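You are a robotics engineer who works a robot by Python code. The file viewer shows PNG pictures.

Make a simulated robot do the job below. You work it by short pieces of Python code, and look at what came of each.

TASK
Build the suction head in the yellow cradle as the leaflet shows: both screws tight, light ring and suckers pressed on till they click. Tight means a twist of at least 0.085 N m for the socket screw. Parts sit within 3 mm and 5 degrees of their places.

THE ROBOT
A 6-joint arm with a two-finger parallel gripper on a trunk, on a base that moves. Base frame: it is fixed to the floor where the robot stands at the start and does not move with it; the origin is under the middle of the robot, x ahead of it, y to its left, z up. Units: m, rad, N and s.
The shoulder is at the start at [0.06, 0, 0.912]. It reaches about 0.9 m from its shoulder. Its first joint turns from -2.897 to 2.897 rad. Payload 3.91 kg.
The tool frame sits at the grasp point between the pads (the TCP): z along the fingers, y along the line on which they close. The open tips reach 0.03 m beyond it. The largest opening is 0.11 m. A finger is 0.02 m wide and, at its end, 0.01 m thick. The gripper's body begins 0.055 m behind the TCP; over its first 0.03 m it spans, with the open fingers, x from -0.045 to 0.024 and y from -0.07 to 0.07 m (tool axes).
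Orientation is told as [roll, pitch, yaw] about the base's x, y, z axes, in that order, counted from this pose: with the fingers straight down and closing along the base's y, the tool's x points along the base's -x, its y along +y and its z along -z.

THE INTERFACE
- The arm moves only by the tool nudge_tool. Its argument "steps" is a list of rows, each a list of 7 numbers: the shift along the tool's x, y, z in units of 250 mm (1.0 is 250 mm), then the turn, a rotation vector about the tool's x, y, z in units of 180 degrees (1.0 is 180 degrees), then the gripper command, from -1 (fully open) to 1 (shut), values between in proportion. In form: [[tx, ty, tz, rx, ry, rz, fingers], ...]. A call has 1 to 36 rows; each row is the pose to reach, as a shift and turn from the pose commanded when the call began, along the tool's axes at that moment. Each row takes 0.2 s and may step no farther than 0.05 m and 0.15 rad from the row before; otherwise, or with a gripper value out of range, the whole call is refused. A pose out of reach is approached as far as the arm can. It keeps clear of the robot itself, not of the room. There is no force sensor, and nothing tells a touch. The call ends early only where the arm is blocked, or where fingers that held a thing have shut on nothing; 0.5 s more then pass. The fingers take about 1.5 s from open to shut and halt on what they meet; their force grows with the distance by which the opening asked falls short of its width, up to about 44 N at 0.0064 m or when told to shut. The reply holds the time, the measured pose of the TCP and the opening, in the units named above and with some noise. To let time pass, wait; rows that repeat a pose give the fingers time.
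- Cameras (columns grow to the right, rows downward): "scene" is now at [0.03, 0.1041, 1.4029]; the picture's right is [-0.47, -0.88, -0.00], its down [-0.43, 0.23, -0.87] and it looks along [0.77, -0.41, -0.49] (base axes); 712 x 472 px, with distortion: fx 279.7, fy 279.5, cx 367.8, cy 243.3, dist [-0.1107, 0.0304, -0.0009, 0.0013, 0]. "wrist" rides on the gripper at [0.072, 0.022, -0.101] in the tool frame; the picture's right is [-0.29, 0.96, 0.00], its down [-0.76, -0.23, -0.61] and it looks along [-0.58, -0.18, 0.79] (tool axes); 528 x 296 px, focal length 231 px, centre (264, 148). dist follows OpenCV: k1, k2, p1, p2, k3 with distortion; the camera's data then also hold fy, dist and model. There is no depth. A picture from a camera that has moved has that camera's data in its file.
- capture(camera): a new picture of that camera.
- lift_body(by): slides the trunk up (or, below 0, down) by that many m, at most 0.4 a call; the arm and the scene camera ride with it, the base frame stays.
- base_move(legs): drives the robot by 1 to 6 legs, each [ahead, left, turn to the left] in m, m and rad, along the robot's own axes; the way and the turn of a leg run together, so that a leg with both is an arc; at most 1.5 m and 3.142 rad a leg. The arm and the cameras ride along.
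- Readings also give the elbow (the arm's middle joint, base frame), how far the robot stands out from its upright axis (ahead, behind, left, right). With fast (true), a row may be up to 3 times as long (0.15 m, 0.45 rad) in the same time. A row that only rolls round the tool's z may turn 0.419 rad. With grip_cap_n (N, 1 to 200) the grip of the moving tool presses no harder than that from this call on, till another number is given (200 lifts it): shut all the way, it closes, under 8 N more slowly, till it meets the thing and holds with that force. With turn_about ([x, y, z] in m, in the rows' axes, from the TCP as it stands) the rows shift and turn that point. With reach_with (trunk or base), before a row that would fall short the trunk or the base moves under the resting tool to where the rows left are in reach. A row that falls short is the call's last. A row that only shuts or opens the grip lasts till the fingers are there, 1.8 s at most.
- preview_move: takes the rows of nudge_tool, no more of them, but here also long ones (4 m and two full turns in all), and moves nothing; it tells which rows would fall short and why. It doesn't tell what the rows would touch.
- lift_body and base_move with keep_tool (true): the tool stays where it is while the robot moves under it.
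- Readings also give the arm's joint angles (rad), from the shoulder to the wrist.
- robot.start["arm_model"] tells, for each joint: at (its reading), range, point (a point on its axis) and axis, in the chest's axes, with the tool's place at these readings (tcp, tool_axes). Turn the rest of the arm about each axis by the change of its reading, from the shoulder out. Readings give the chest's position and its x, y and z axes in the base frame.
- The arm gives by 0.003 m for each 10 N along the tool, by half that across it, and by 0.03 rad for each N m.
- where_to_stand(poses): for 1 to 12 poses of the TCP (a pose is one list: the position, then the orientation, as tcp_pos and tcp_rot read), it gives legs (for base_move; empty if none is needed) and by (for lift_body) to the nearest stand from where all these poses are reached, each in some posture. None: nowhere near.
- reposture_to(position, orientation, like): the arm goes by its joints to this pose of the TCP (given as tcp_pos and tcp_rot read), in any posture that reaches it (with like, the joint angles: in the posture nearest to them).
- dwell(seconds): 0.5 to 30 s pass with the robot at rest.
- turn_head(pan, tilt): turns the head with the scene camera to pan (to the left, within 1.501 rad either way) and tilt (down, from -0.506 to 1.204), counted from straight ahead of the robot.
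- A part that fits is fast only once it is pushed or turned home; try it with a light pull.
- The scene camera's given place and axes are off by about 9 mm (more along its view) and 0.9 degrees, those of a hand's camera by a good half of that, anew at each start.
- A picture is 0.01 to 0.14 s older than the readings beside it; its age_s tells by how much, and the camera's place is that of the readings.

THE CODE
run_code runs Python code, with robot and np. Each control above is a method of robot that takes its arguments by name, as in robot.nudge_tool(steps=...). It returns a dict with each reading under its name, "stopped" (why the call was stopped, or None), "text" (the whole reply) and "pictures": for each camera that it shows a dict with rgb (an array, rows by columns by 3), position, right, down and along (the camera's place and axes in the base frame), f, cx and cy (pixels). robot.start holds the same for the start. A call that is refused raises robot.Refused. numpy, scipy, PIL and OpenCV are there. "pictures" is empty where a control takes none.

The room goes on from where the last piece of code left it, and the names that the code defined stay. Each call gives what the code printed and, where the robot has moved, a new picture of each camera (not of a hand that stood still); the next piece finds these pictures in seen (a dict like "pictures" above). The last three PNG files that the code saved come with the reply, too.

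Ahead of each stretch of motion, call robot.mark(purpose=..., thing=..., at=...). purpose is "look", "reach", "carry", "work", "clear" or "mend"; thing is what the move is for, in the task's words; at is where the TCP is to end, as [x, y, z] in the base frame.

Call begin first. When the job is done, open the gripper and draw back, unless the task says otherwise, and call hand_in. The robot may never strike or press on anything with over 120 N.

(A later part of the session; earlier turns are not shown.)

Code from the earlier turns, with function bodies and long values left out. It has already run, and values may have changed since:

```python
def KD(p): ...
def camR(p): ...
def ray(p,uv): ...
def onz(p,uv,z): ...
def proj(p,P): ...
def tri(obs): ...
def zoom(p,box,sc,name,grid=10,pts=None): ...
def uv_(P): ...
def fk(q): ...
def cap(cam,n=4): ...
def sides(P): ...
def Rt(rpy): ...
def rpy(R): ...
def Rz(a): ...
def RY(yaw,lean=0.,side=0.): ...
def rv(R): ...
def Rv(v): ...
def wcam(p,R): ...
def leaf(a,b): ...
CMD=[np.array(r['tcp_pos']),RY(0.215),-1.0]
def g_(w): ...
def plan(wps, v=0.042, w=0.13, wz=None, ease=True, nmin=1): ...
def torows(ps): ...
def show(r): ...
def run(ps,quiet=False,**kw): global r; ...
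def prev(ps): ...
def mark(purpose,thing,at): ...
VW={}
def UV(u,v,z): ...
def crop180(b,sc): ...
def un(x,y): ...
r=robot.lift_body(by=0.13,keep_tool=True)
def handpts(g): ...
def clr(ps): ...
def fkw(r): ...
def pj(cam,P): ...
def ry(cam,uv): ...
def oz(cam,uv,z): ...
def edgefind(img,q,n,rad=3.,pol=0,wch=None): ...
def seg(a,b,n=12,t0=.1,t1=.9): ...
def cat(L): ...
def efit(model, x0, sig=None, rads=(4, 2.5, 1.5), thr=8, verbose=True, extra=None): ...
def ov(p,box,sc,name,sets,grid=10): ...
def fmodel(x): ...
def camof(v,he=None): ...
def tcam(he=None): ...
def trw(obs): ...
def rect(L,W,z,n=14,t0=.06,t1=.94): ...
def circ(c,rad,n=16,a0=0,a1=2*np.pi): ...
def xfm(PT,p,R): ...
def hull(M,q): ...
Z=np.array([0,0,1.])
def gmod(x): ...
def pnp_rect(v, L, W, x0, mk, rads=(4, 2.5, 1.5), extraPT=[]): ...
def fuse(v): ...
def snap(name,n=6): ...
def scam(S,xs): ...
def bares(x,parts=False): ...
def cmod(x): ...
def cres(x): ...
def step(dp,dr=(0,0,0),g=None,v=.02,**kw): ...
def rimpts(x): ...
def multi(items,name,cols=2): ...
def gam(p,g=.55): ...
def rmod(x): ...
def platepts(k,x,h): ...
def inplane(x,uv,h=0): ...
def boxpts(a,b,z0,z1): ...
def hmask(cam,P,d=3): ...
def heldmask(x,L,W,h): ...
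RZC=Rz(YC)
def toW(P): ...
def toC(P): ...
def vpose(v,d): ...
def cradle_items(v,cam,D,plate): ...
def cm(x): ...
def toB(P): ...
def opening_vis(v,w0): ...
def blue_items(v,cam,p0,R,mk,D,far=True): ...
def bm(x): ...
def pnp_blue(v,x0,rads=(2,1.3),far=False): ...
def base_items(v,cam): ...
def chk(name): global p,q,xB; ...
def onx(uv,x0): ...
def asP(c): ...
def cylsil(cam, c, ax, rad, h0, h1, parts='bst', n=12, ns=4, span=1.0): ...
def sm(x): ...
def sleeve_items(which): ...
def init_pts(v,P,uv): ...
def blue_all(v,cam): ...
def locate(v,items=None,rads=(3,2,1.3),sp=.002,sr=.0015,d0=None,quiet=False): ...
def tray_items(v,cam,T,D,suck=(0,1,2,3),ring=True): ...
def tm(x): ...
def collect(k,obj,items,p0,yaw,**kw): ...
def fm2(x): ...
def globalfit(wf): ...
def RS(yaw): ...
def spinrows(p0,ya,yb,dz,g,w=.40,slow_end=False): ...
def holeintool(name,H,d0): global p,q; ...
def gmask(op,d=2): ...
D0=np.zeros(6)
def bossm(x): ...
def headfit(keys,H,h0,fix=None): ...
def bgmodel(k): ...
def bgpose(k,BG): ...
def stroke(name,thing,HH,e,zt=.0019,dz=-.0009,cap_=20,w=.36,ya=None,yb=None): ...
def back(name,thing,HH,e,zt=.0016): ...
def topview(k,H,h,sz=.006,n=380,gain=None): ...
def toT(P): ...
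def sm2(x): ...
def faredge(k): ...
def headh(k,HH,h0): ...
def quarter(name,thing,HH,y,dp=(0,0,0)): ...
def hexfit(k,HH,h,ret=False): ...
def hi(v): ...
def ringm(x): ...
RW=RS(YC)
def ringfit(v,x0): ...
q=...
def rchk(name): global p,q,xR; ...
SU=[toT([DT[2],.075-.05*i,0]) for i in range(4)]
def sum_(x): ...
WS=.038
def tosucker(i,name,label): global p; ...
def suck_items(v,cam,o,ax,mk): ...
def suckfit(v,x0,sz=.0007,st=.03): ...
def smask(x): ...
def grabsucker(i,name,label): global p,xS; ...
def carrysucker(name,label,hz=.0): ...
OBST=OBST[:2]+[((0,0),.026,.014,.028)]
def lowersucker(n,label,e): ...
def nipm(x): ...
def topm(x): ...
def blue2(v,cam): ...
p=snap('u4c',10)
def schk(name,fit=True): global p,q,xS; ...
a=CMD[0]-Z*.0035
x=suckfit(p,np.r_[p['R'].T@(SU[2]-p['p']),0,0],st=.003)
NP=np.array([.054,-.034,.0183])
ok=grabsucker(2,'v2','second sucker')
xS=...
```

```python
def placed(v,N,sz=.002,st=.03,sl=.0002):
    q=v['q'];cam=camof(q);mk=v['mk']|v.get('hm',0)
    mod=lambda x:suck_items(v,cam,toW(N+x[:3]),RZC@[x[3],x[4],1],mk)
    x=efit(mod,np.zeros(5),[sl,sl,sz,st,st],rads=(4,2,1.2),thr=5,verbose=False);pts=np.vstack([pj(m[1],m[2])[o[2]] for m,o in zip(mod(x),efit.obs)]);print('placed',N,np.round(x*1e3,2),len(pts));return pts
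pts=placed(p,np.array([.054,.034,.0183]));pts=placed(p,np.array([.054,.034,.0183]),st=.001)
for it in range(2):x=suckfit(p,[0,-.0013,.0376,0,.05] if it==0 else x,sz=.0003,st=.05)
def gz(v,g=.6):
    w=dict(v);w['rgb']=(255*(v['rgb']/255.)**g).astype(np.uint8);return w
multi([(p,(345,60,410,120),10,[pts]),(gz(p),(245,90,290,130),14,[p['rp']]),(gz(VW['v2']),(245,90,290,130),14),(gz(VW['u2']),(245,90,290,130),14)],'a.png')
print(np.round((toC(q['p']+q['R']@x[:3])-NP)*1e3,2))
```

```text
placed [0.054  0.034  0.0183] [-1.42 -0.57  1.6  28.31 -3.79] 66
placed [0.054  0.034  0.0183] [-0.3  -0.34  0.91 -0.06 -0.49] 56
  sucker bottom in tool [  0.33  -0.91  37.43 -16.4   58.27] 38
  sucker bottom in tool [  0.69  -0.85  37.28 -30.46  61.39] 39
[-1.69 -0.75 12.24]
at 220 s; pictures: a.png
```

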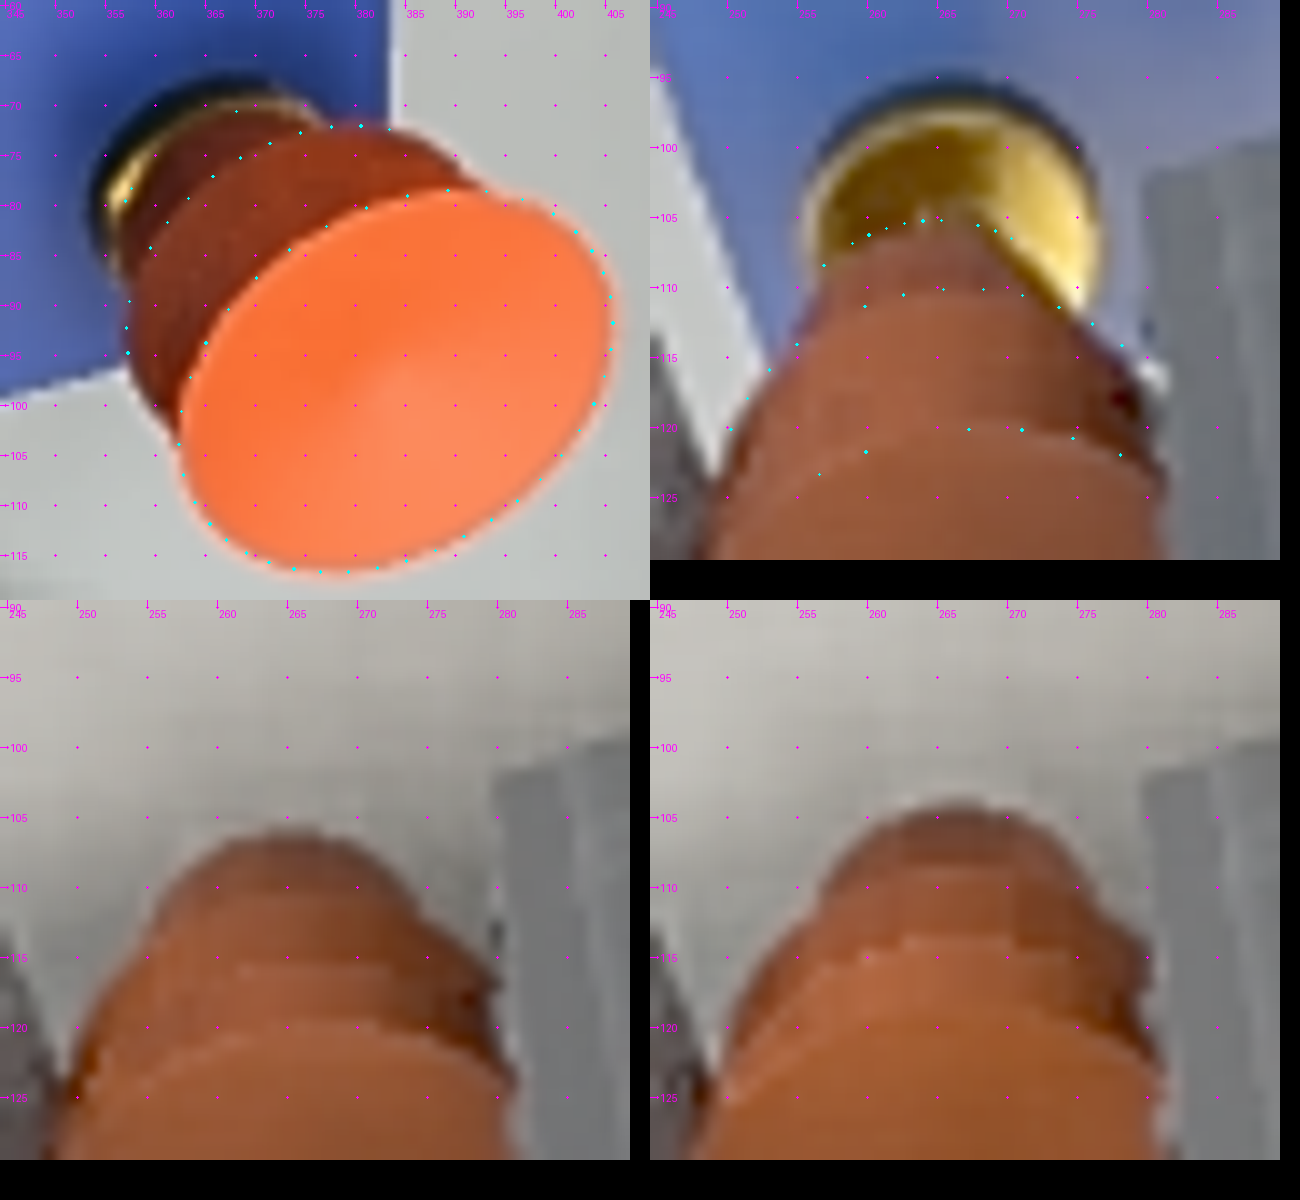

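```python
xS=np.array([-.0001,-.0009,.0376,0,.05])
def enter(n,label,c,h):
    a=CMD[0]+RZC@np.r_[c,0];top=a-Z*(h-.013)
    mark('work',label,top-Z*.0072)
    ps=[(a-Z*max(0,h-.0118),RW,1),(top-Z*.0042,RW,1)]
    for k,th in enumerate(np.radians([180,270,0,90])):
        ps.append((top-Z*(.0048+.0005*k)+RZC@np.array([np.cos(th),np.sin(th),0])*.0012,RW,1))
    ps.append((top-Z*.0075,RW,1));run(ps);return schk(n,False)
def press(n,label,c,h):
    a=CMD[0].copy();d=RZC@np.r_[c,0];L=h-.0016+.0057-(p['p'][2]-a[2])
    mark('work',label,a+d-Z*(h-.0016))
    run([(a-Z*L*f+d*min(1,2*f),RW,1) for f in(.3,.6,.85,1)]);return schk(n,False)
e=enter('v4','second sucker',[.0006,.0008],.012)
if e[2]<.0075: e=press('v5','second sucker',[0,-.0006],e[2])
multi([(gz(VW['v4'],.8),(240,80,300,160),10),(gz(p,.8),(240,80,300,160),10)],'a.png')
```

```text
t 221.4 tcp [0.6526, -0.8082, 0.9696] [-0.005, -0.003, -1.338] open 0.0205 q [0.855, 0.646, 0.0, 1.375, -0.005, 1.122, 0.702] chest [0.2049, -0.5298, 1.0403] stop None
   meas-cmd mm [ 1.2 -0.6  0. ] mrad [-8.1  3.2  3. ]
v4 pose [ 0.6524 -0.8078  0.9701] [-0.0048 -0.0014 -1.3399] -cmd mm [ 0.9 -0.2  0.5] mrad [-6.4  3.4  1.1]
  loc d mm [ 0.1  1.2  0.1 -0.1 -0.2  1.1] n 51 med 0.07
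  sucker bottom over flange mm [-0.81  0.22  7.18] give [0.4 0.9 0.5]
t 222.4 tcp [0.652, -0.8076, 0.9643] [0.0, -0.004, -1.337] open 0.0204 q [0.857, 0.654, 0.0, 1.384, -0.002, 1.101, 0.698] chest [0.205, -0.531, 1.0395] stop None
   meas-cmd mm [1.1 0.1 5.5] mrad [-7.9 -1.9  4. ]
v5 pose [ 0.6518 -0.8076  0.9642] [ 0.0002 -0.0025 -1.339 ] -cmd mm [1.  0.1 5.4] mrad [-6.4 -1.8  2. ]
  loc d mm [-0.1  0.8 -0.2 -0.1  0.   0.9] n 44 med 0.07
  sucker bottom over flange mm [-0.7  -0.43  0.98] give [0.1 1.  5.4]
at 222 s; pictures: scene, wrist, a.png
```

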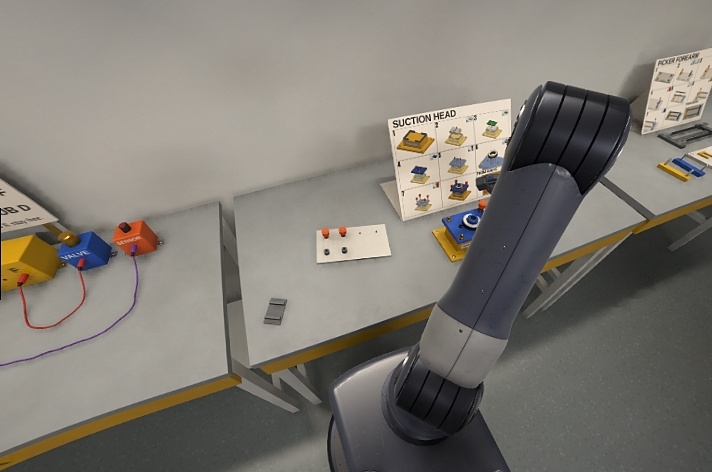

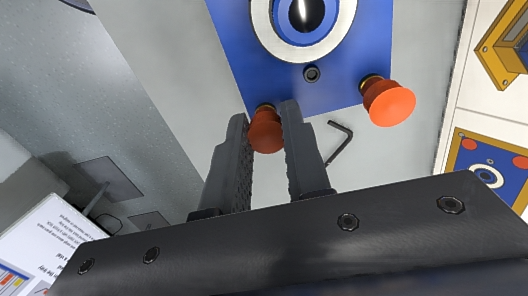

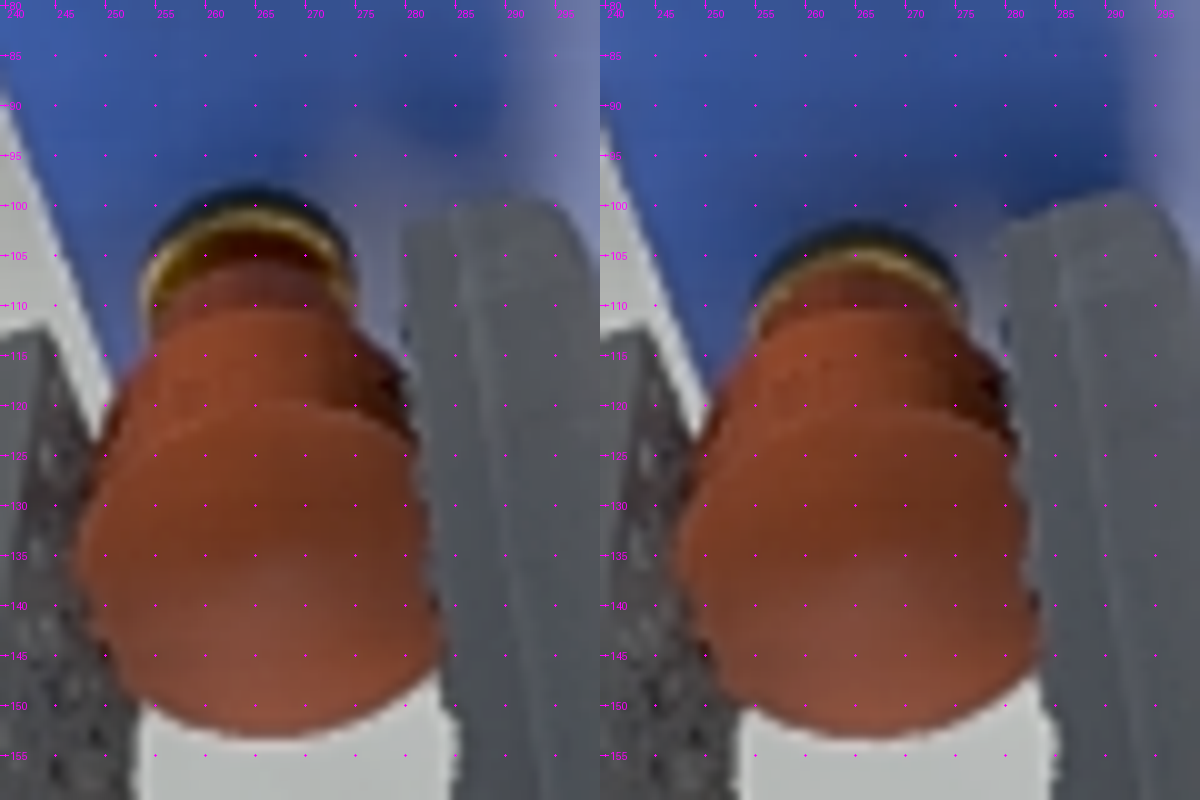

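```python
def pull(n,label):
    v0=p;a=CMD[0].copy();L=p['p'][2]-a[2]+.0042
    mark('work',label,p['p']+Z*.001)
    run([(a+Z*L*f,RW,1) for f in(.45,.8,1)]);e=schk(n,False)
    multi([(gz(v0,.8),(240,80,300,160),10),(gz(p,.8),(240,80,300,160),10)],'a.png');return e
e=pull('v6','second sucker')
```

```text
t 223.2 tcp [0.6526, -0.8061, 0.9662] [-0.002, 0.0, -1.338] open 0.0204 q [0.855, 0.649, 0.0, 1.381, -0.003, 1.112, 0.702] chest [0.2056, -0.5296, 1.0398] stop None
   meas-cmd mm [ 1.7  1.6 -2.2] mrad [-4.5  0.9  3. ]
v6 pose [ 0.6524 -0.8062  0.9668] [-0.0024 -0.0006 -1.3395] -cmd mm [ 1.5  1.5 -1.7] mrad [-5.2  1.2  1.5]
  loc d mm [-0.2 -0.3 -1.2 -0.3 -1.4 -0.8] n 46 med 0.12
  sucker bottom over flange mm [-0.95  0.01  2.55] give [-1.1  1.8 -1.7]
at 223 s; pictures: scene, wrist, a.png
```

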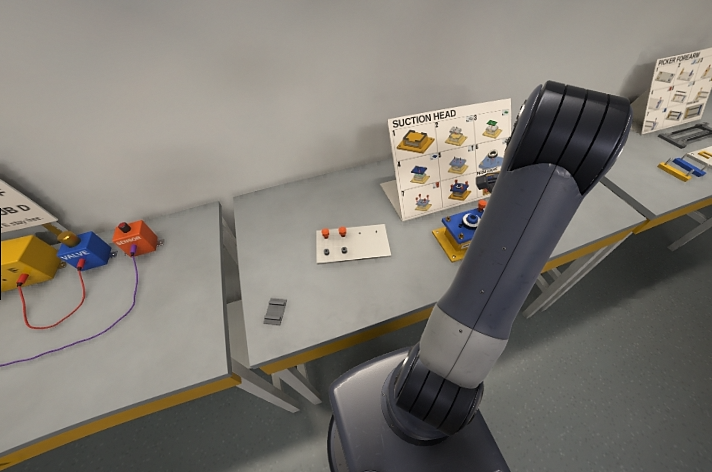

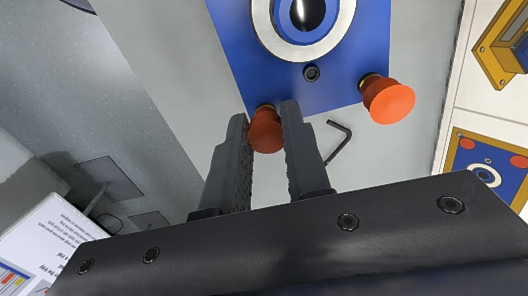

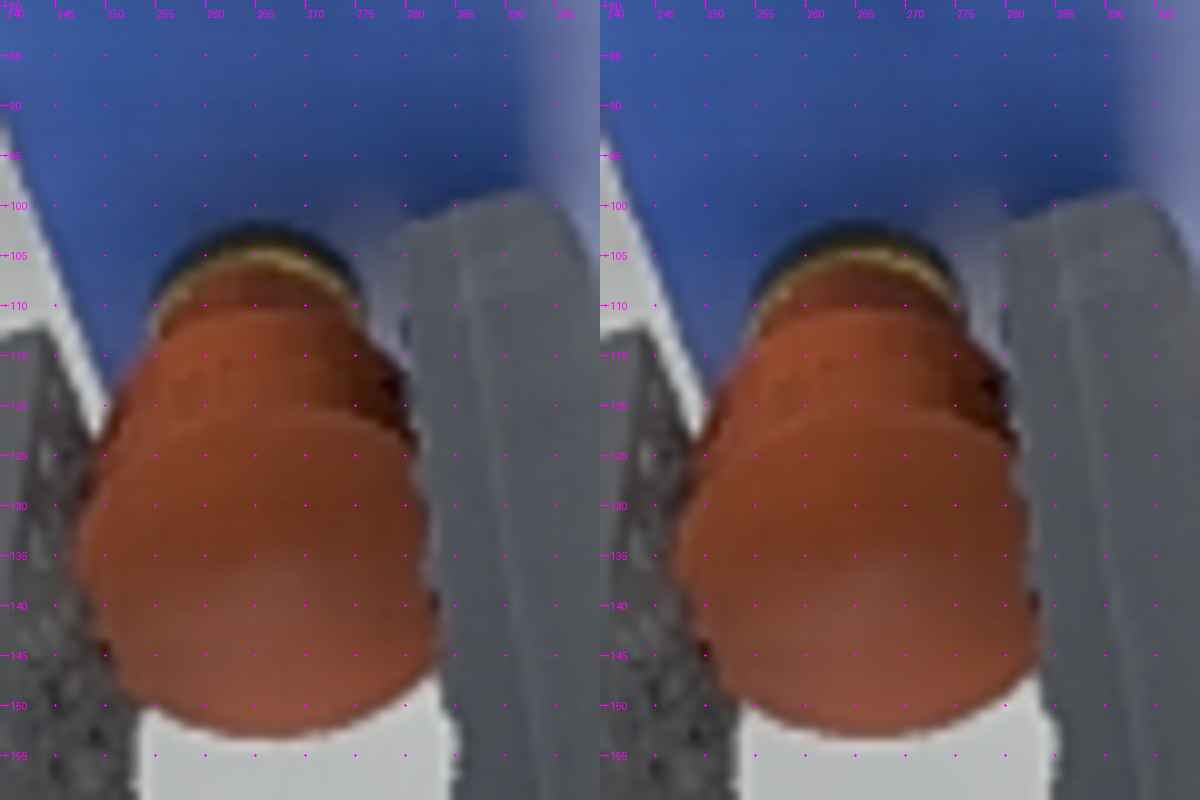

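```python
def letgo(label):
    a=CMD[0]-Z*.005
    mark('clear',label,a)
    run([(a+Z*.001,RW,1),(a,RW,1),(a,RW,g_(WS))])
    assert r['opening']>.03
    OBST.append((tuple(NP[:2]),.012,.014,.046))
letgo('second sucker')
p=snap('v7');q=locate(p,d0=D0,rads=(4,2.5,1.5,1.2));pa=placed(p,NP);pb=placed(p,np.array([.054,.034,.0183]));ov(p,(200,0,430,170),6,'b.png',[p['pts'],pa,pb])
tosucker(1,'w1','third sucker')
x=suckfit(p,np.r_[p['R'].T@(SU[1]-p['p']),0,0],st=.003);ov(p,(200,0,340,140),7,'a.png',[p['rp']])
```

```text
t 224.1 tcp [0.6516, -0.807, 0.9631] [0.004, -0.001, -1.337] open 0.0382 q [0.859, 0.654, 0.0, 1.389, 0.002, 1.094, 0.693] chest [0.2055, -0.5294, 1.04] stop None
   meas-cmd mm [ 0.7  0.7 -0.3] mrad [-4.1 -5.1  4. ]
v7 pose [ 0.6517 -0.8067  0.9626] [ 0.004  -0.0002 -1.3379] -cmd mm [ 0.8  0.9 -0.8] mrad [-3.3 -4.9  3.1]
  loc d mm [-0.4 -0.3 -1.1 -0.3 -0.1 -2.2] n 37 med 0.07
placed [ 0.054  -0.034   0.0183] [-1.64  0.14  1.31 45.27  1.05] 62
placed [0.054  0.034  0.0183] [-1.42 -0.58  1.6  23.07 -1.06] 65
15 0.09098060258317657
t 227.6 tcp [0.7311, -0.3872, 0.9276] [0.002, -0.003, -1.337] open 0.0382 q [-0.056, 0.705, 0.0, 1.424, -0.002, 1.011, 1.611] chest [0.2066, -0.5287, 1.0399] stop None
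   meas-cmd mm [ 3.8  3.  -1.1] mrad [-6.5 -3.6  4. ]
w1 pose [ 0.7304 -0.387   0.9276] [ 0.0017 -0.0018 -1.3389] -cmd mm [ 3.1  3.3 -1.1] mrad [-5.3 -3.   2.1]
  sucker bottom in tool [-1.47 -1.91 69.17  0.09  0.68] 62
at 228 s; pictures: scene, wrist, b.png, a.png
```

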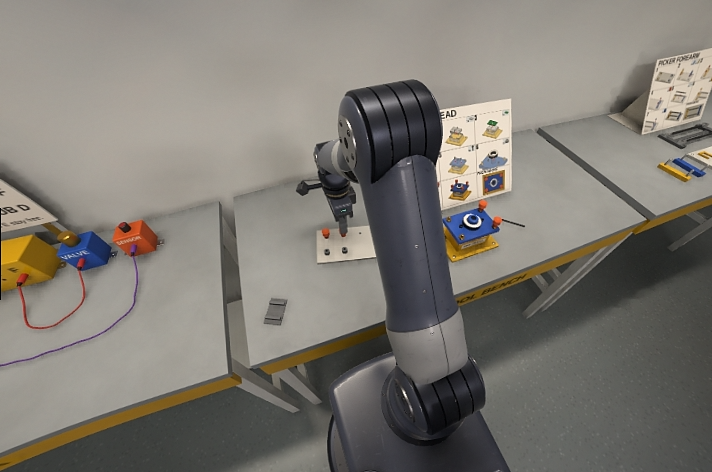

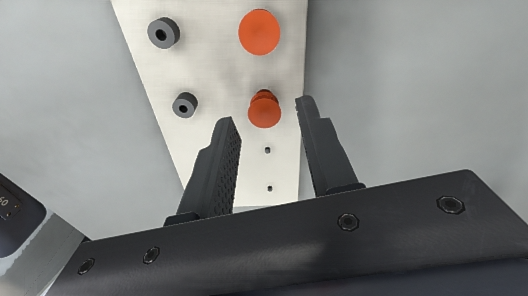

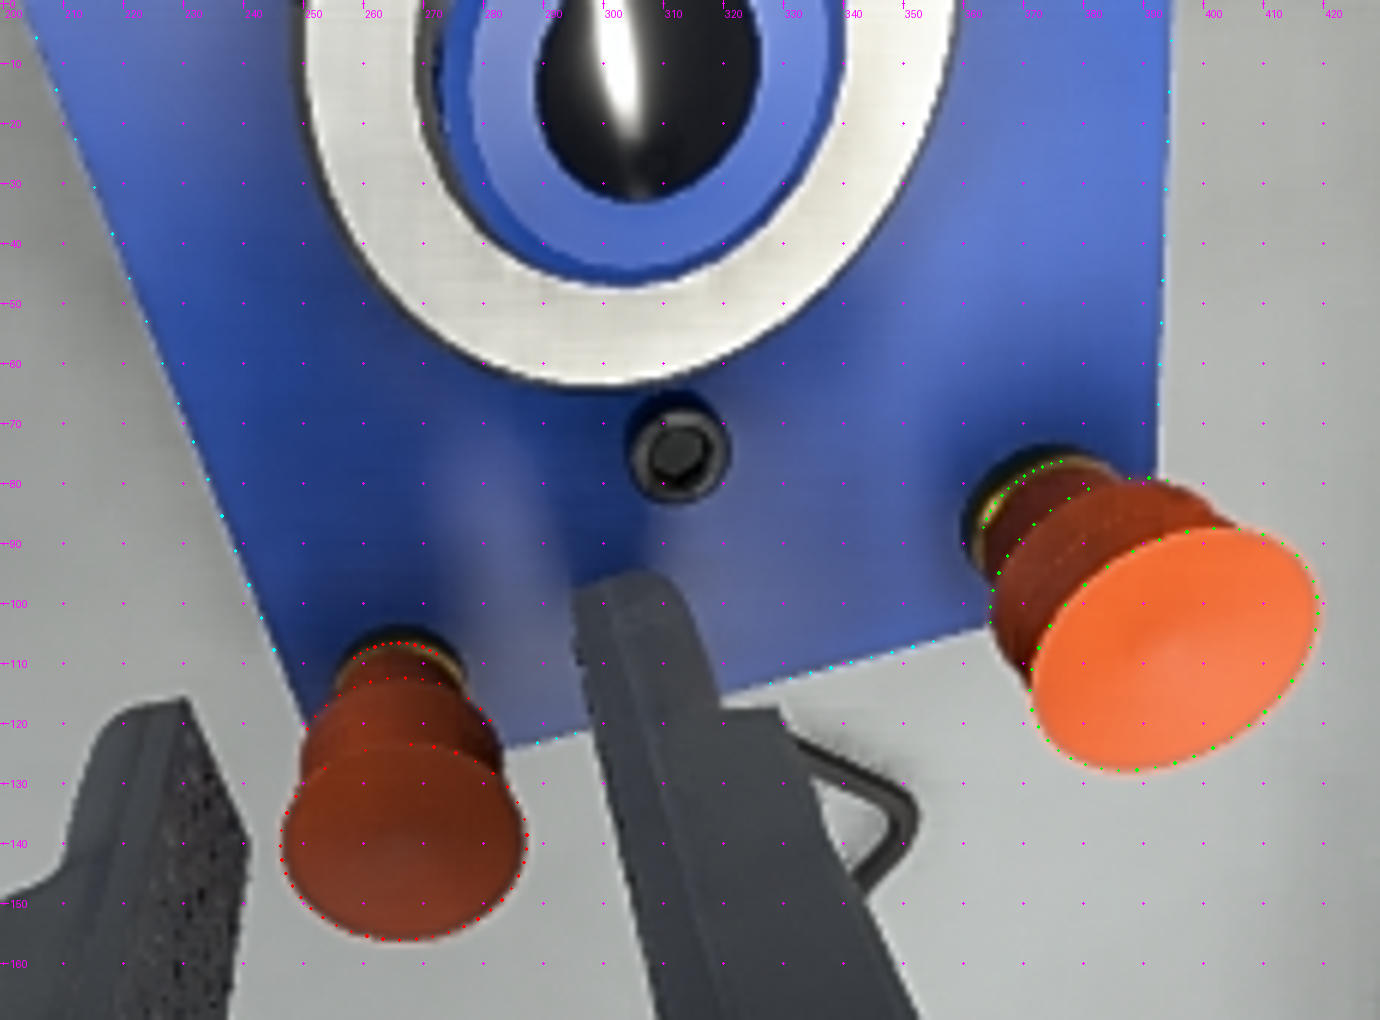

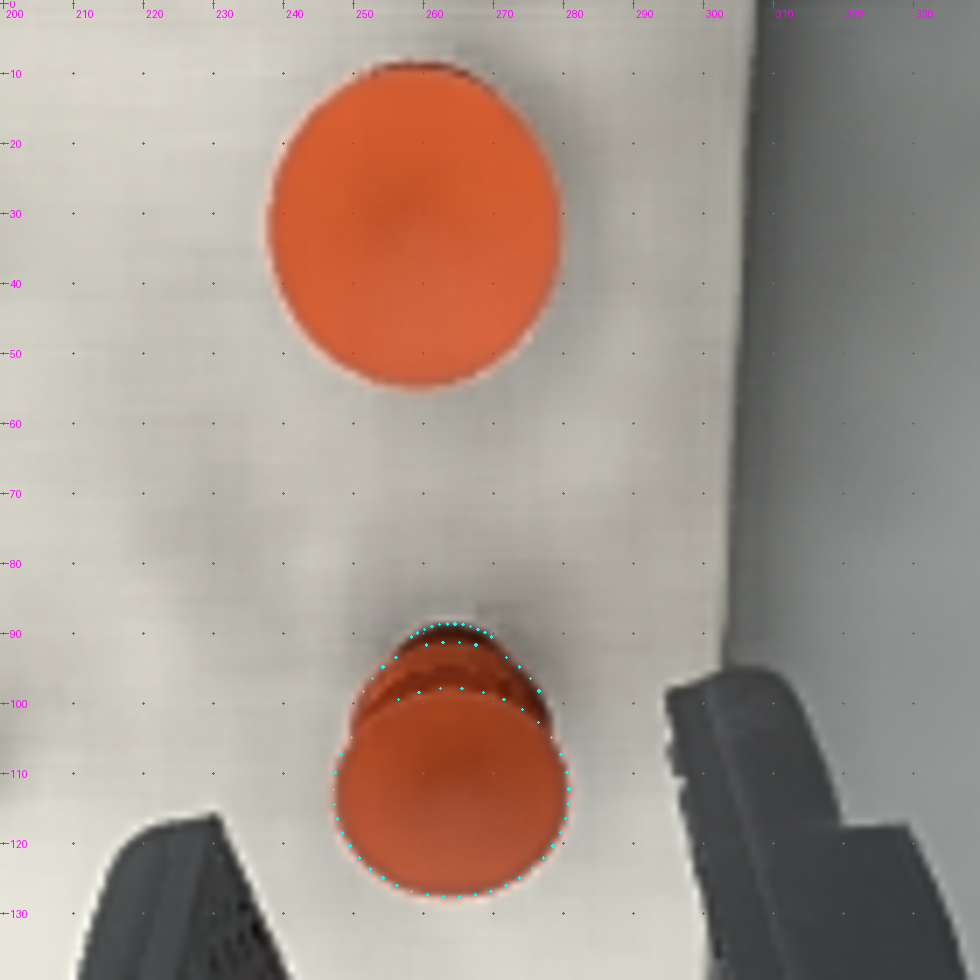

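```python
def grab2(i,n,label):
    global p,xS
    x=suckfit(p,np.r_[p['R'].T@(SU[i]-p['p']),0,0],st=.003);assert len(p['rp'])>35
    T=np.array([0,.0003,.039])
    pg=CMD[0]+p['R']@(x[:3]-T);mark('reach',label,pg)
    run(plan([(pg+Z*.009,RW,g_(WS-.003))],v=.018));p=snap(n+'a')
    x=suckfit(p,np.r_[p['R'].T@(SU[i]-p['p']),0,0],st=.003);x=suckfit(p,np.r_[x[:3],0,0],sz=.0002,st=.003);assert len(p['rp'])>35
    pg=CMD[0]+p['R']@(x[:3]-T);mark('reach',label,pg)
    run([(pg+Z*.003,RW,g_(WS-.006)),(pg,RW,g_(WS-.007)),(pg,RW,1)],grip_cap_n=25)
    p=snap(n);xS=suckfit(p,[0,0,p['p'][2]-SU[i][2],0,0])
    return .019<r['opening']<.024 and abs(xS[0])<.003
NP=np.array([-.054,.034,.0183])
ok=grab2(1,'w2','third sucker');print(ok)
multi([(gz(p),(240,90,290,160),10,[p['rp']]),(gz(VW['u2']),(240,90,290,160),10)],'a.png')
```

```text
sucker bottom in tool [-1.47 -1.91 69.17  0.09  0.68] 62
t 229.3 tcp [0.7268, -0.391, 0.907] [0.002, -0.003, -1.337] open 0.0354 q [-0.051, 0.733, 0.0, 1.452, -0.002, 0.955, 1.606] chest [0.2066, -0.5287, 1.0399] stop None
   meas-cmd mm [ 1.3  1.2 -0.5] mrad [-6.5 -3.6  4. ]
w2a pose [ 0.7271 -0.3908  0.9069] [ 0.0007 -0.002  -1.3389] -cmd mm [ 1.6  1.4 -0.5] mrad [-5.8 -2.2  2.1]
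  sucker bottom in tool [ 1.32  1.61 48.04 -1.13  0.75] 62
  sucker bottom in tool [ 1.34  1.62 48.01 -1.05  0.77] 62
t 231.1 tcp [0.7287, -0.3907, 0.8972] [0.0, 0.003, -1.339] open 0.0204 q [-0.049, 0.754, 0.0, 1.45, 0.005, 0.935, 1.599] chest [0.2065, -0.5288, 1.0399] stop None
   meas-cmd mm [ 2.2 -0.1 -1.3] mrad [-1.1 -0.3  2. ]
w2 pose [ 0.7286 -0.39    0.8973] [ 0.0007  0.0036 -1.3391] -cmd mm [ 2.1  0.6 -1.2] mrad [-0.3 -0.9  1.9]
  sucker bottom in tool [ 1.01  0.23 38.34 -6.16  0.86] 39
True
at 231 s; pictures: scene, wrist, a.png
```

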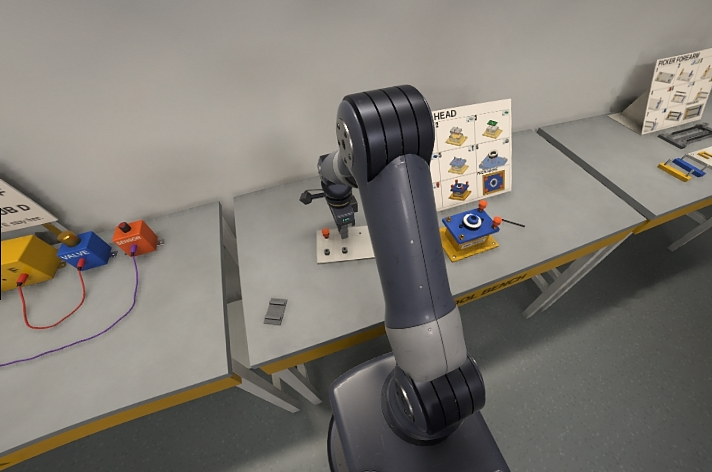

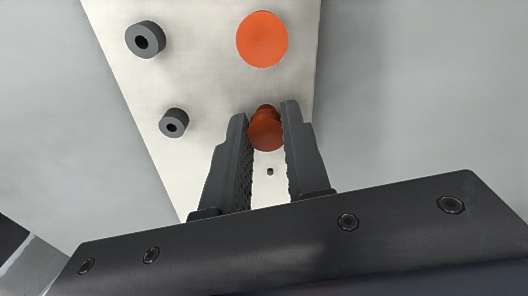

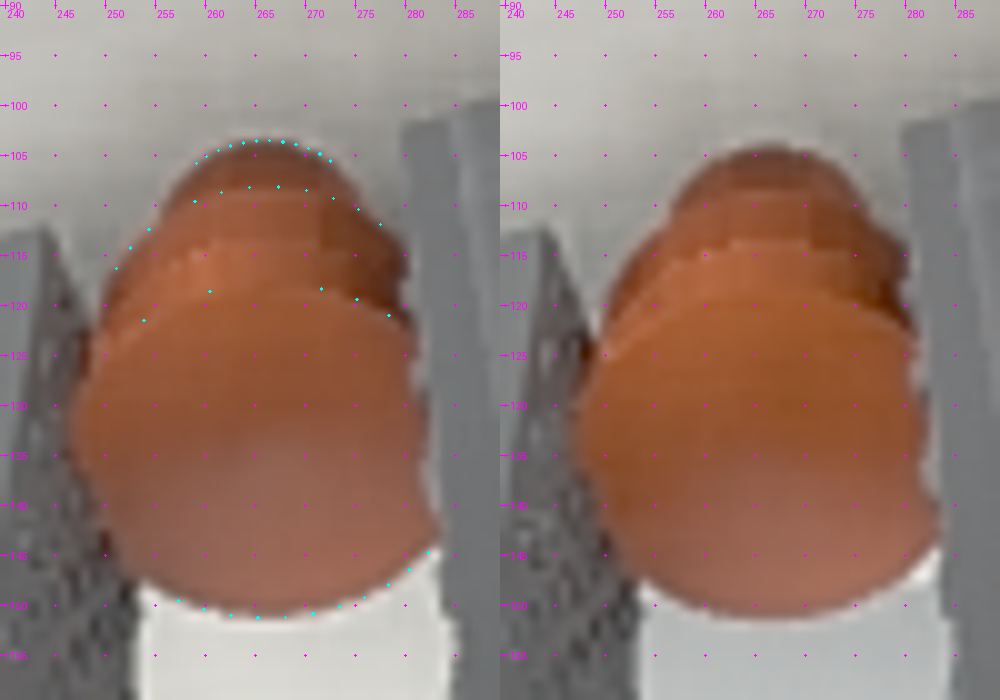

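```python
xS=np.array([.0008,.0002,.0385,0,0])
def carrysucker(name,label):
    ph=toW(NP+[-.0005,.0002,0])+Z*.0135-RW@xS[:3]+[-.0011,0,0];a=CMD[0];top=ph[2]+.02
    ps=plan([(a+[0,-.001,.035],RW,1),(np.r_[(a[0]+ph[0])/2,(a[1]+ph[1])/2,top-.008],RW,1),(np.r_[ph[0]+.002,ph[1]+.045,top],RW,1),(ph+[0,.002,.011],RW,1),(ph,RW,1)],v=.034)
    print(len(ps),clr(ps).min(),np.round(toC([a[0]-Z*.039 for a in ps])*1e3).tolist())
    mark('carry',label,ph);run(ps);e=schk(name,False)
    ov(p,(60,0,460,240),3,'a.png',[p['pts']]);ov(gz(p,.8),(230,70,300,130),16,'b.png',[p['pts']]);return e
e=carrysucker('w3','third sucker')
```

```text
13 0.0705688509667992 [[-335.0, 134.0, -33.0], [-332.0, 133.0, -5.0], [-308.0, 125.0, 14.0], [-281.0, 115.0, 25.0], [-252.0, 105.0, 33.0], [-223.0, 94.0, 39.0], [-194.0, 83.0, 43.0], [-164.0, 71.0, 47.0], [-136.0, 59.0, 50.0], [-106.0, 48.0, 51.0], [-76.0, 39.0, 50.0], [-56.0, 33.0, 42.0], [-54.0, 33.0, 31.0]]
t 234.5 tcp [0.6938, -0.6868, 0.9771] [0.0, 0.003, -1.339] open 0.0204 q [0.593, 0.583, 0.0, 1.456, 0.003, 1.105, 0.958] chest [0.2064, -0.5301, 1.0405] stop None
   meas-cmd mm [ 1.7  0.8 -0.3] mrad [-1.1 -0.3  2. ]
w3 pose [ 0.6936 -0.6867  0.9771] [-0.0003  0.0042 -1.3389] -cmd mm [ 1.5  0.9 -0.3] mrad [0.  0.2 2.1]
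  loc d mm [ 0.3  1.1  0.4 -1.1  0.1 -2.9] n 83 med 0.08
  sucker bottom over flange mm [-2.19  1.33 13.6 ] give [-0.5  1.6 -0.3]
at 235 s; pictures: scene, wrist, a.png, b.png
```

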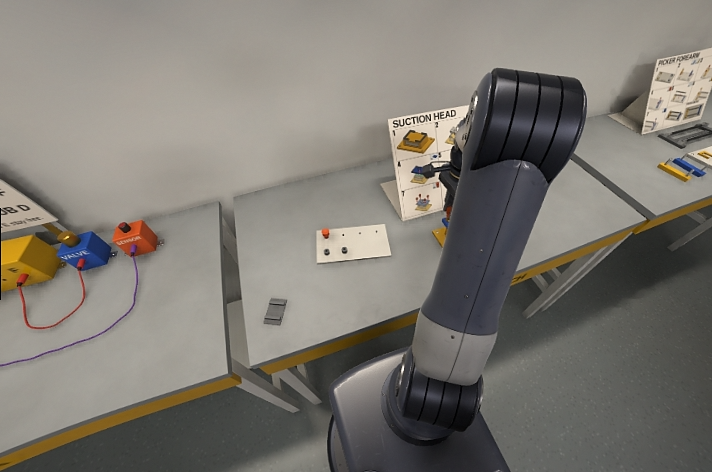

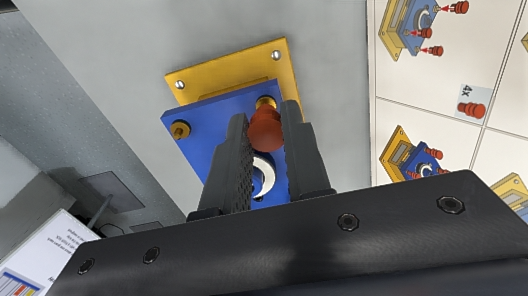

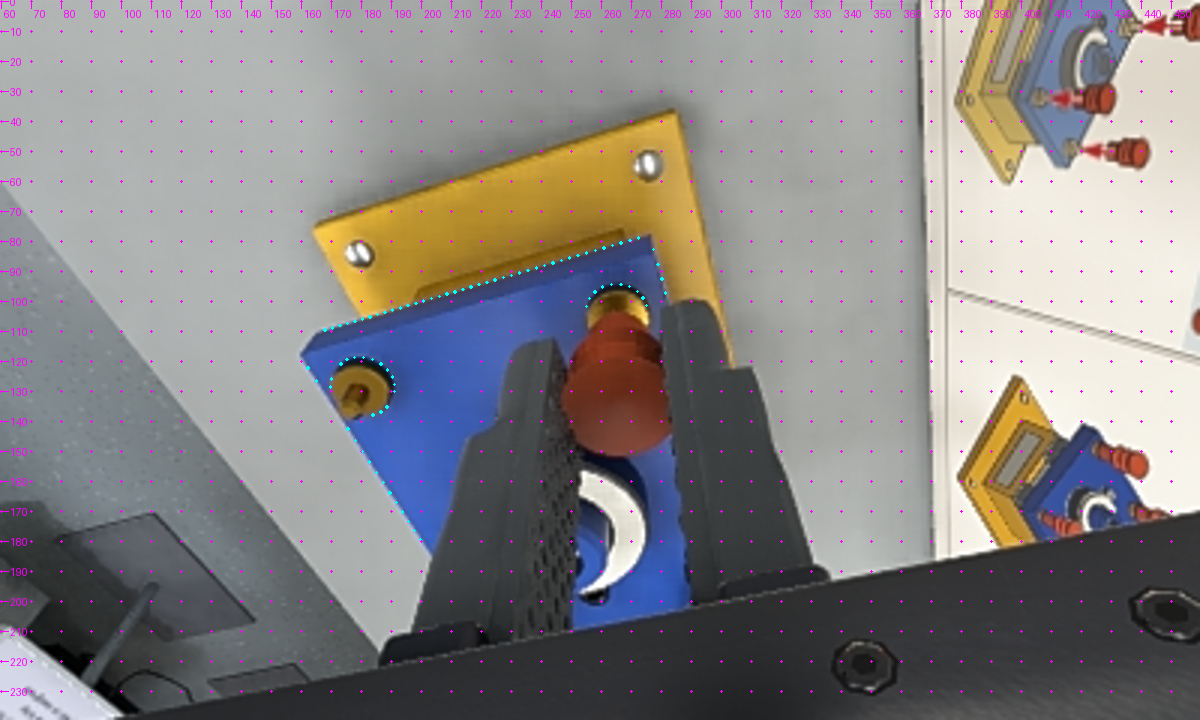

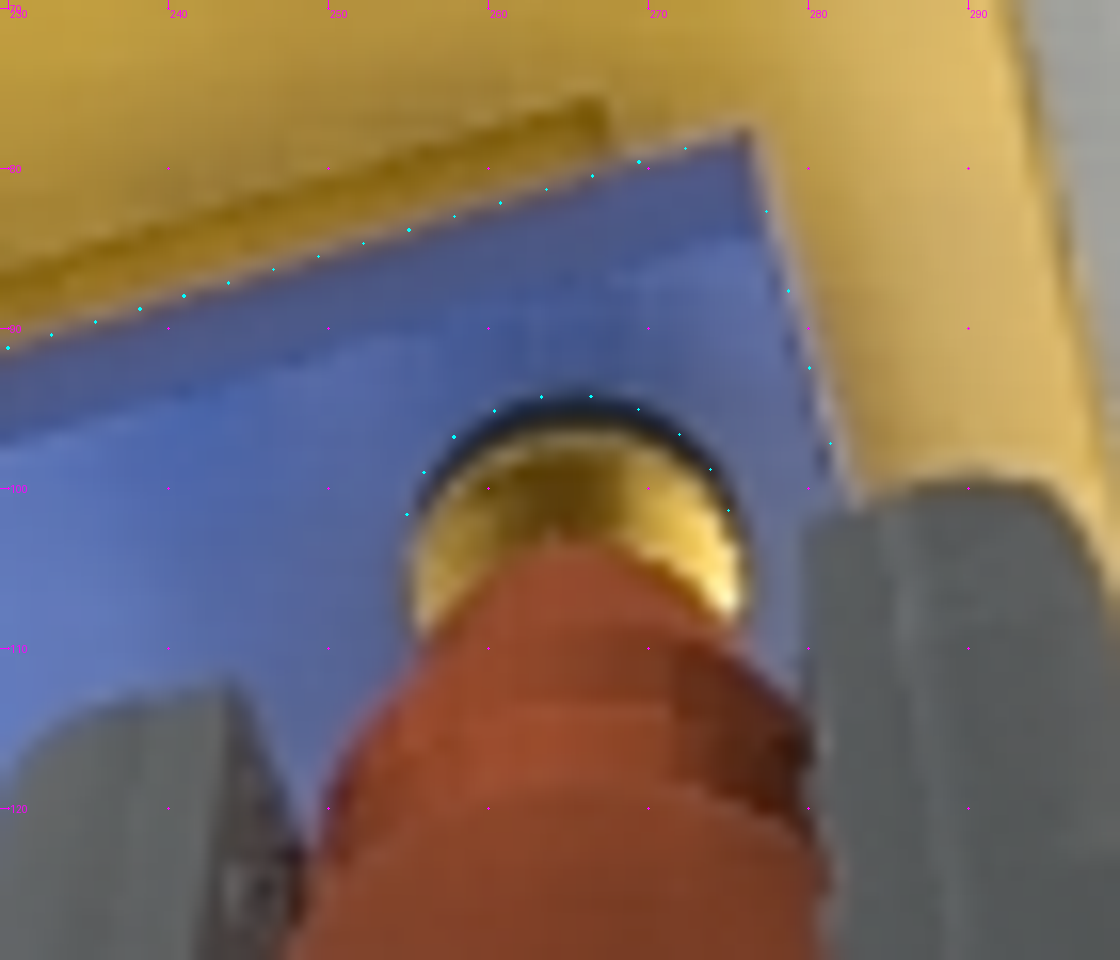

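```python
e=enter('w4','third sucker',[.0016,-.0008],.0139)
if e[2]<.0075: e=press('w5','third sucker',[0,0],e[2])
multi([(gz(VW['w4'],.8),(240,80,300,160),10),(gz(p,.8),(240,80,300,160),10)],'a.png')
```

```text
t 236.4 tcp [0.6929, -0.6891, 0.967] [0.0, 0.005, -1.339] open 0.0204 q [0.597, 0.595, 0.0, 1.466, 0.005, 1.084, 0.953] chest [0.2063, -0.5301, 1.0405] stop None
   meas-cmd mm [ 1.2  0.2 -2. ] mrad [0.9 0.1 2. ]
w4 pose [ 0.6928 -0.6888  0.9684] [-0.0003  0.0058 -1.339 ] -cmd mm [ 1.1  0.5 -0.6] mrad [1.6 0.6 2. ]
  loc d mm [ 0.7  1.5  0.9 -1.1 -0.3 -5.6] n 81 med 0.09
  sucker bottom over flange mm [-0.71  0.6   5.34] give [-0.3  1.2 -0.6]
t 237.3 tcp [0.6934, -0.688, 0.9646] [0.0, 0.002, -1.339] open 0.0204 q [0.595, 0.602, 0.0, 1.468, 0.002, 1.072, 0.956] chest [0.2049, -0.5294, 1.0397] stop None
   meas-cmd mm [1.7 1.3 5.7] mrad [-2.1 -0.5  2. ]
w5 pose [ 0.6931 -0.6879  0.9651] [ 0.0006  0.0017 -1.3391] -cmd mm [1.5 1.5 6.2] mrad [-2.2 -1.2  1.9]
  loc d mm [ 0.5  1.1  0.8 -0.6 -0.3 -5.8] n 77 med 0.09
  sucker bottom over flange mm [-1.08  0.85  2.  ] give [-1.1  1.8  6.2]
at 237 s; pictures: scene, wrist, a.png
```

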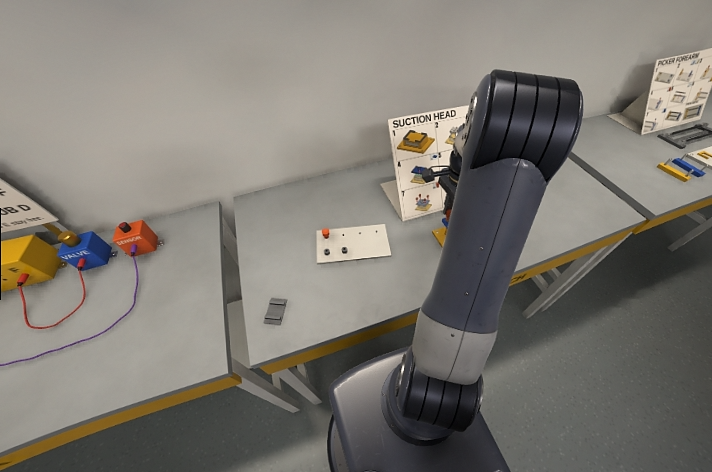

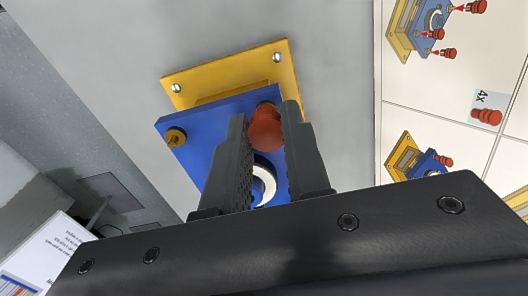

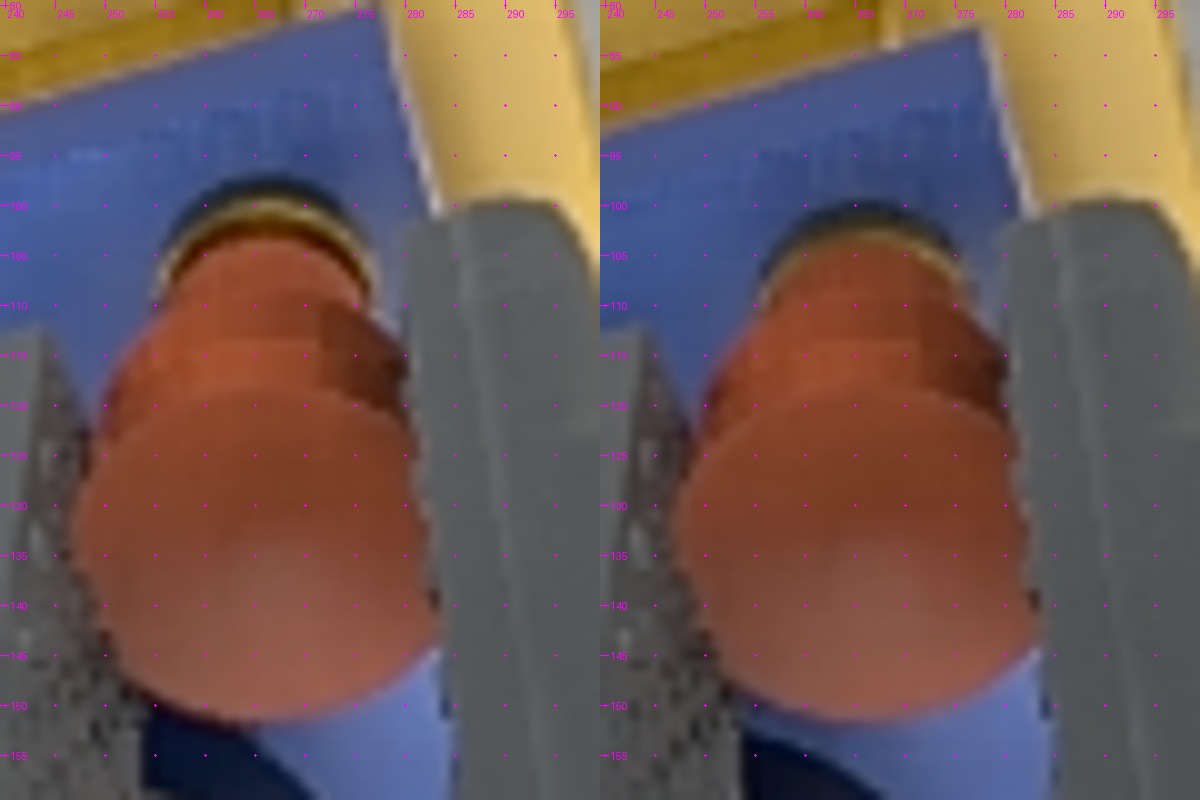

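```python
e=pull('w6','third sucker')
```

```text
t 238.2 tcp [0.6928, -0.6894, 0.9678] [0.002, 0.009, -1.339] open 0.0204 q [0.599, 0.597, 0.0, 1.466, 0.01, 1.082, 0.951] chest [0.2076, -0.5306, 1.0398] stop None
   meas-cmd mm [ 1.1 -0.1 -1.5] mrad [ 5.2 -0.9  2. ]
w6 pose [ 0.6933 -0.6886  0.9671] [ 0.0017  0.0098 -1.3397] -cmd mm [ 1.6  0.7 -2.2] mrad [ 6.  -0.4  1.3]
  loc d mm [  0.4   1.7  -1.  -12.5  -0.1  -8.4] n 80 med 0.10
  sucker bottom over flange mm [-0.8   0.8   2.15] give [-0.3  1.7 -2.2]
at 238 s; pictures: scene, wrist, a.png
```

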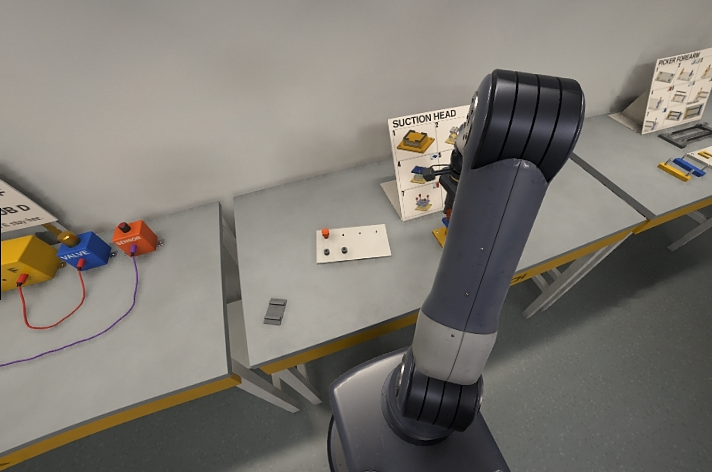

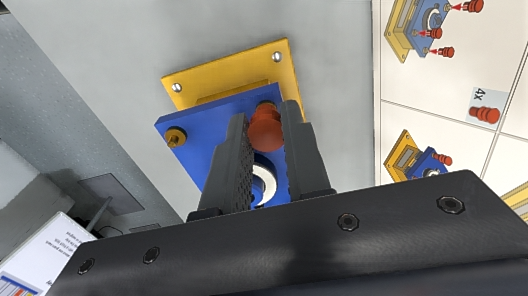

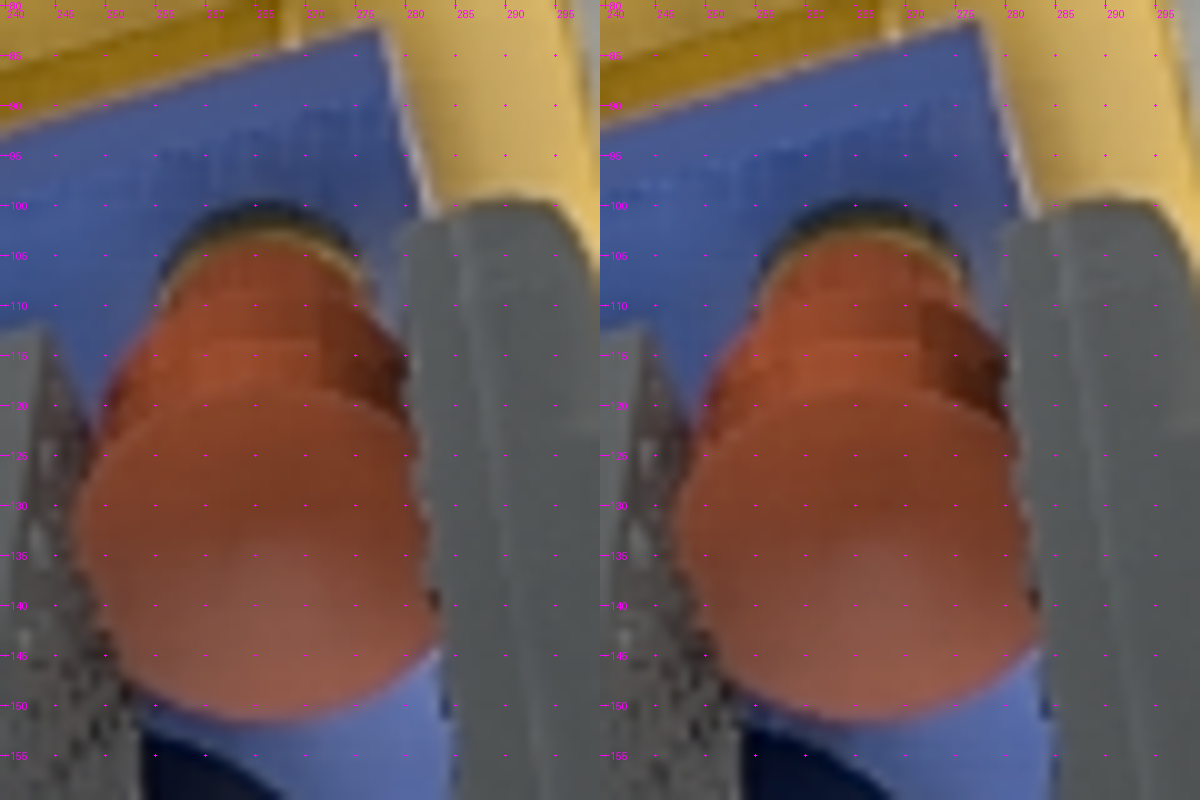

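```python
letgo('third sucker')
p=snap('w7');q=locate(p,d0=D0,rads=(4,2.5,1.5,1.2));pa=placed(p,NP);ov(p,(140,20,370,210),6,'b.png',[p['pts'],pa])
a=CMD[0].copy();pg=SU[0]+Z*.0428+[-.001,0,0]
ps=plan([(a+Z*.028,RW,CMD[2]),(a+[.003,.055,.036],RW,CMD[2]),(pg+[-.003,-.035,.055],RW,CMD[2]),(pg+Z*.028,RW,CMD[2])],v=.036);print(len(ps),clr(ps).min())
mark('reach','fourth sucker',pg);run(ps);p=snap('x1')
x=suckfit(p,np.r_[p['R'].T@(SU[0]-p['p']),0,0],st=.003);ov(p,(200,0,340,140),7,'a.png',[p['rp']])
```

```text
t 239.1 tcp [0.6918, -0.6885, 0.9639] [0.0, 0.0, -1.339] open 0.0382 q [0.597, 0.602, 0.0, 1.47, 0.002, 1.07, 0.956] chest [0.2074, -0.5304, 1.04] stop None
   meas-cmd mm [ 0.1  0.8 -0.4] mrad [-4. -1.  2.]
w7 pose [ 0.6935 -0.6891  0.964 ] [-0.0004  0.0008 -1.3399] -cmd mm [ 1.8  0.2 -0.3] mrad [-3.3 -0.5  1.2]
  loc d mm [ 0.6  0.9  0.9 -0.1 -0.3 -5.9] n 88 med 0.09
placed [-0.054   0.034   0.0183] [-2.16  0.81  2.55 37.85  3.65] 64
13 0.07635581884554157
t 242.8 tcp [0.7274, -0.3403, 0.9276] [0.0, 0.0, -1.339] open 0.0382 q [-0.148, 0.733, 0.0, 1.372, 0.002, 1.035, 1.702] chest [0.2069, -0.5306, 1.0394] stop None
   meas-cmd mm [-0.1 -0.1 -1.1] mrad [-4. -1.  2.]
x1 pose [ 0.728  -0.3404  0.9276] [ 0.0006  0.0011 -1.3402] -cmd mm [ 0.5 -0.2 -1.1] mrad [-2.8 -1.3  0.8]
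  sucker bottom in tool [ 0.2   1.24 69.42  1.53  0.3 ] 61
at 243 s; pictures: scene, wrist, b.png, a.png
```

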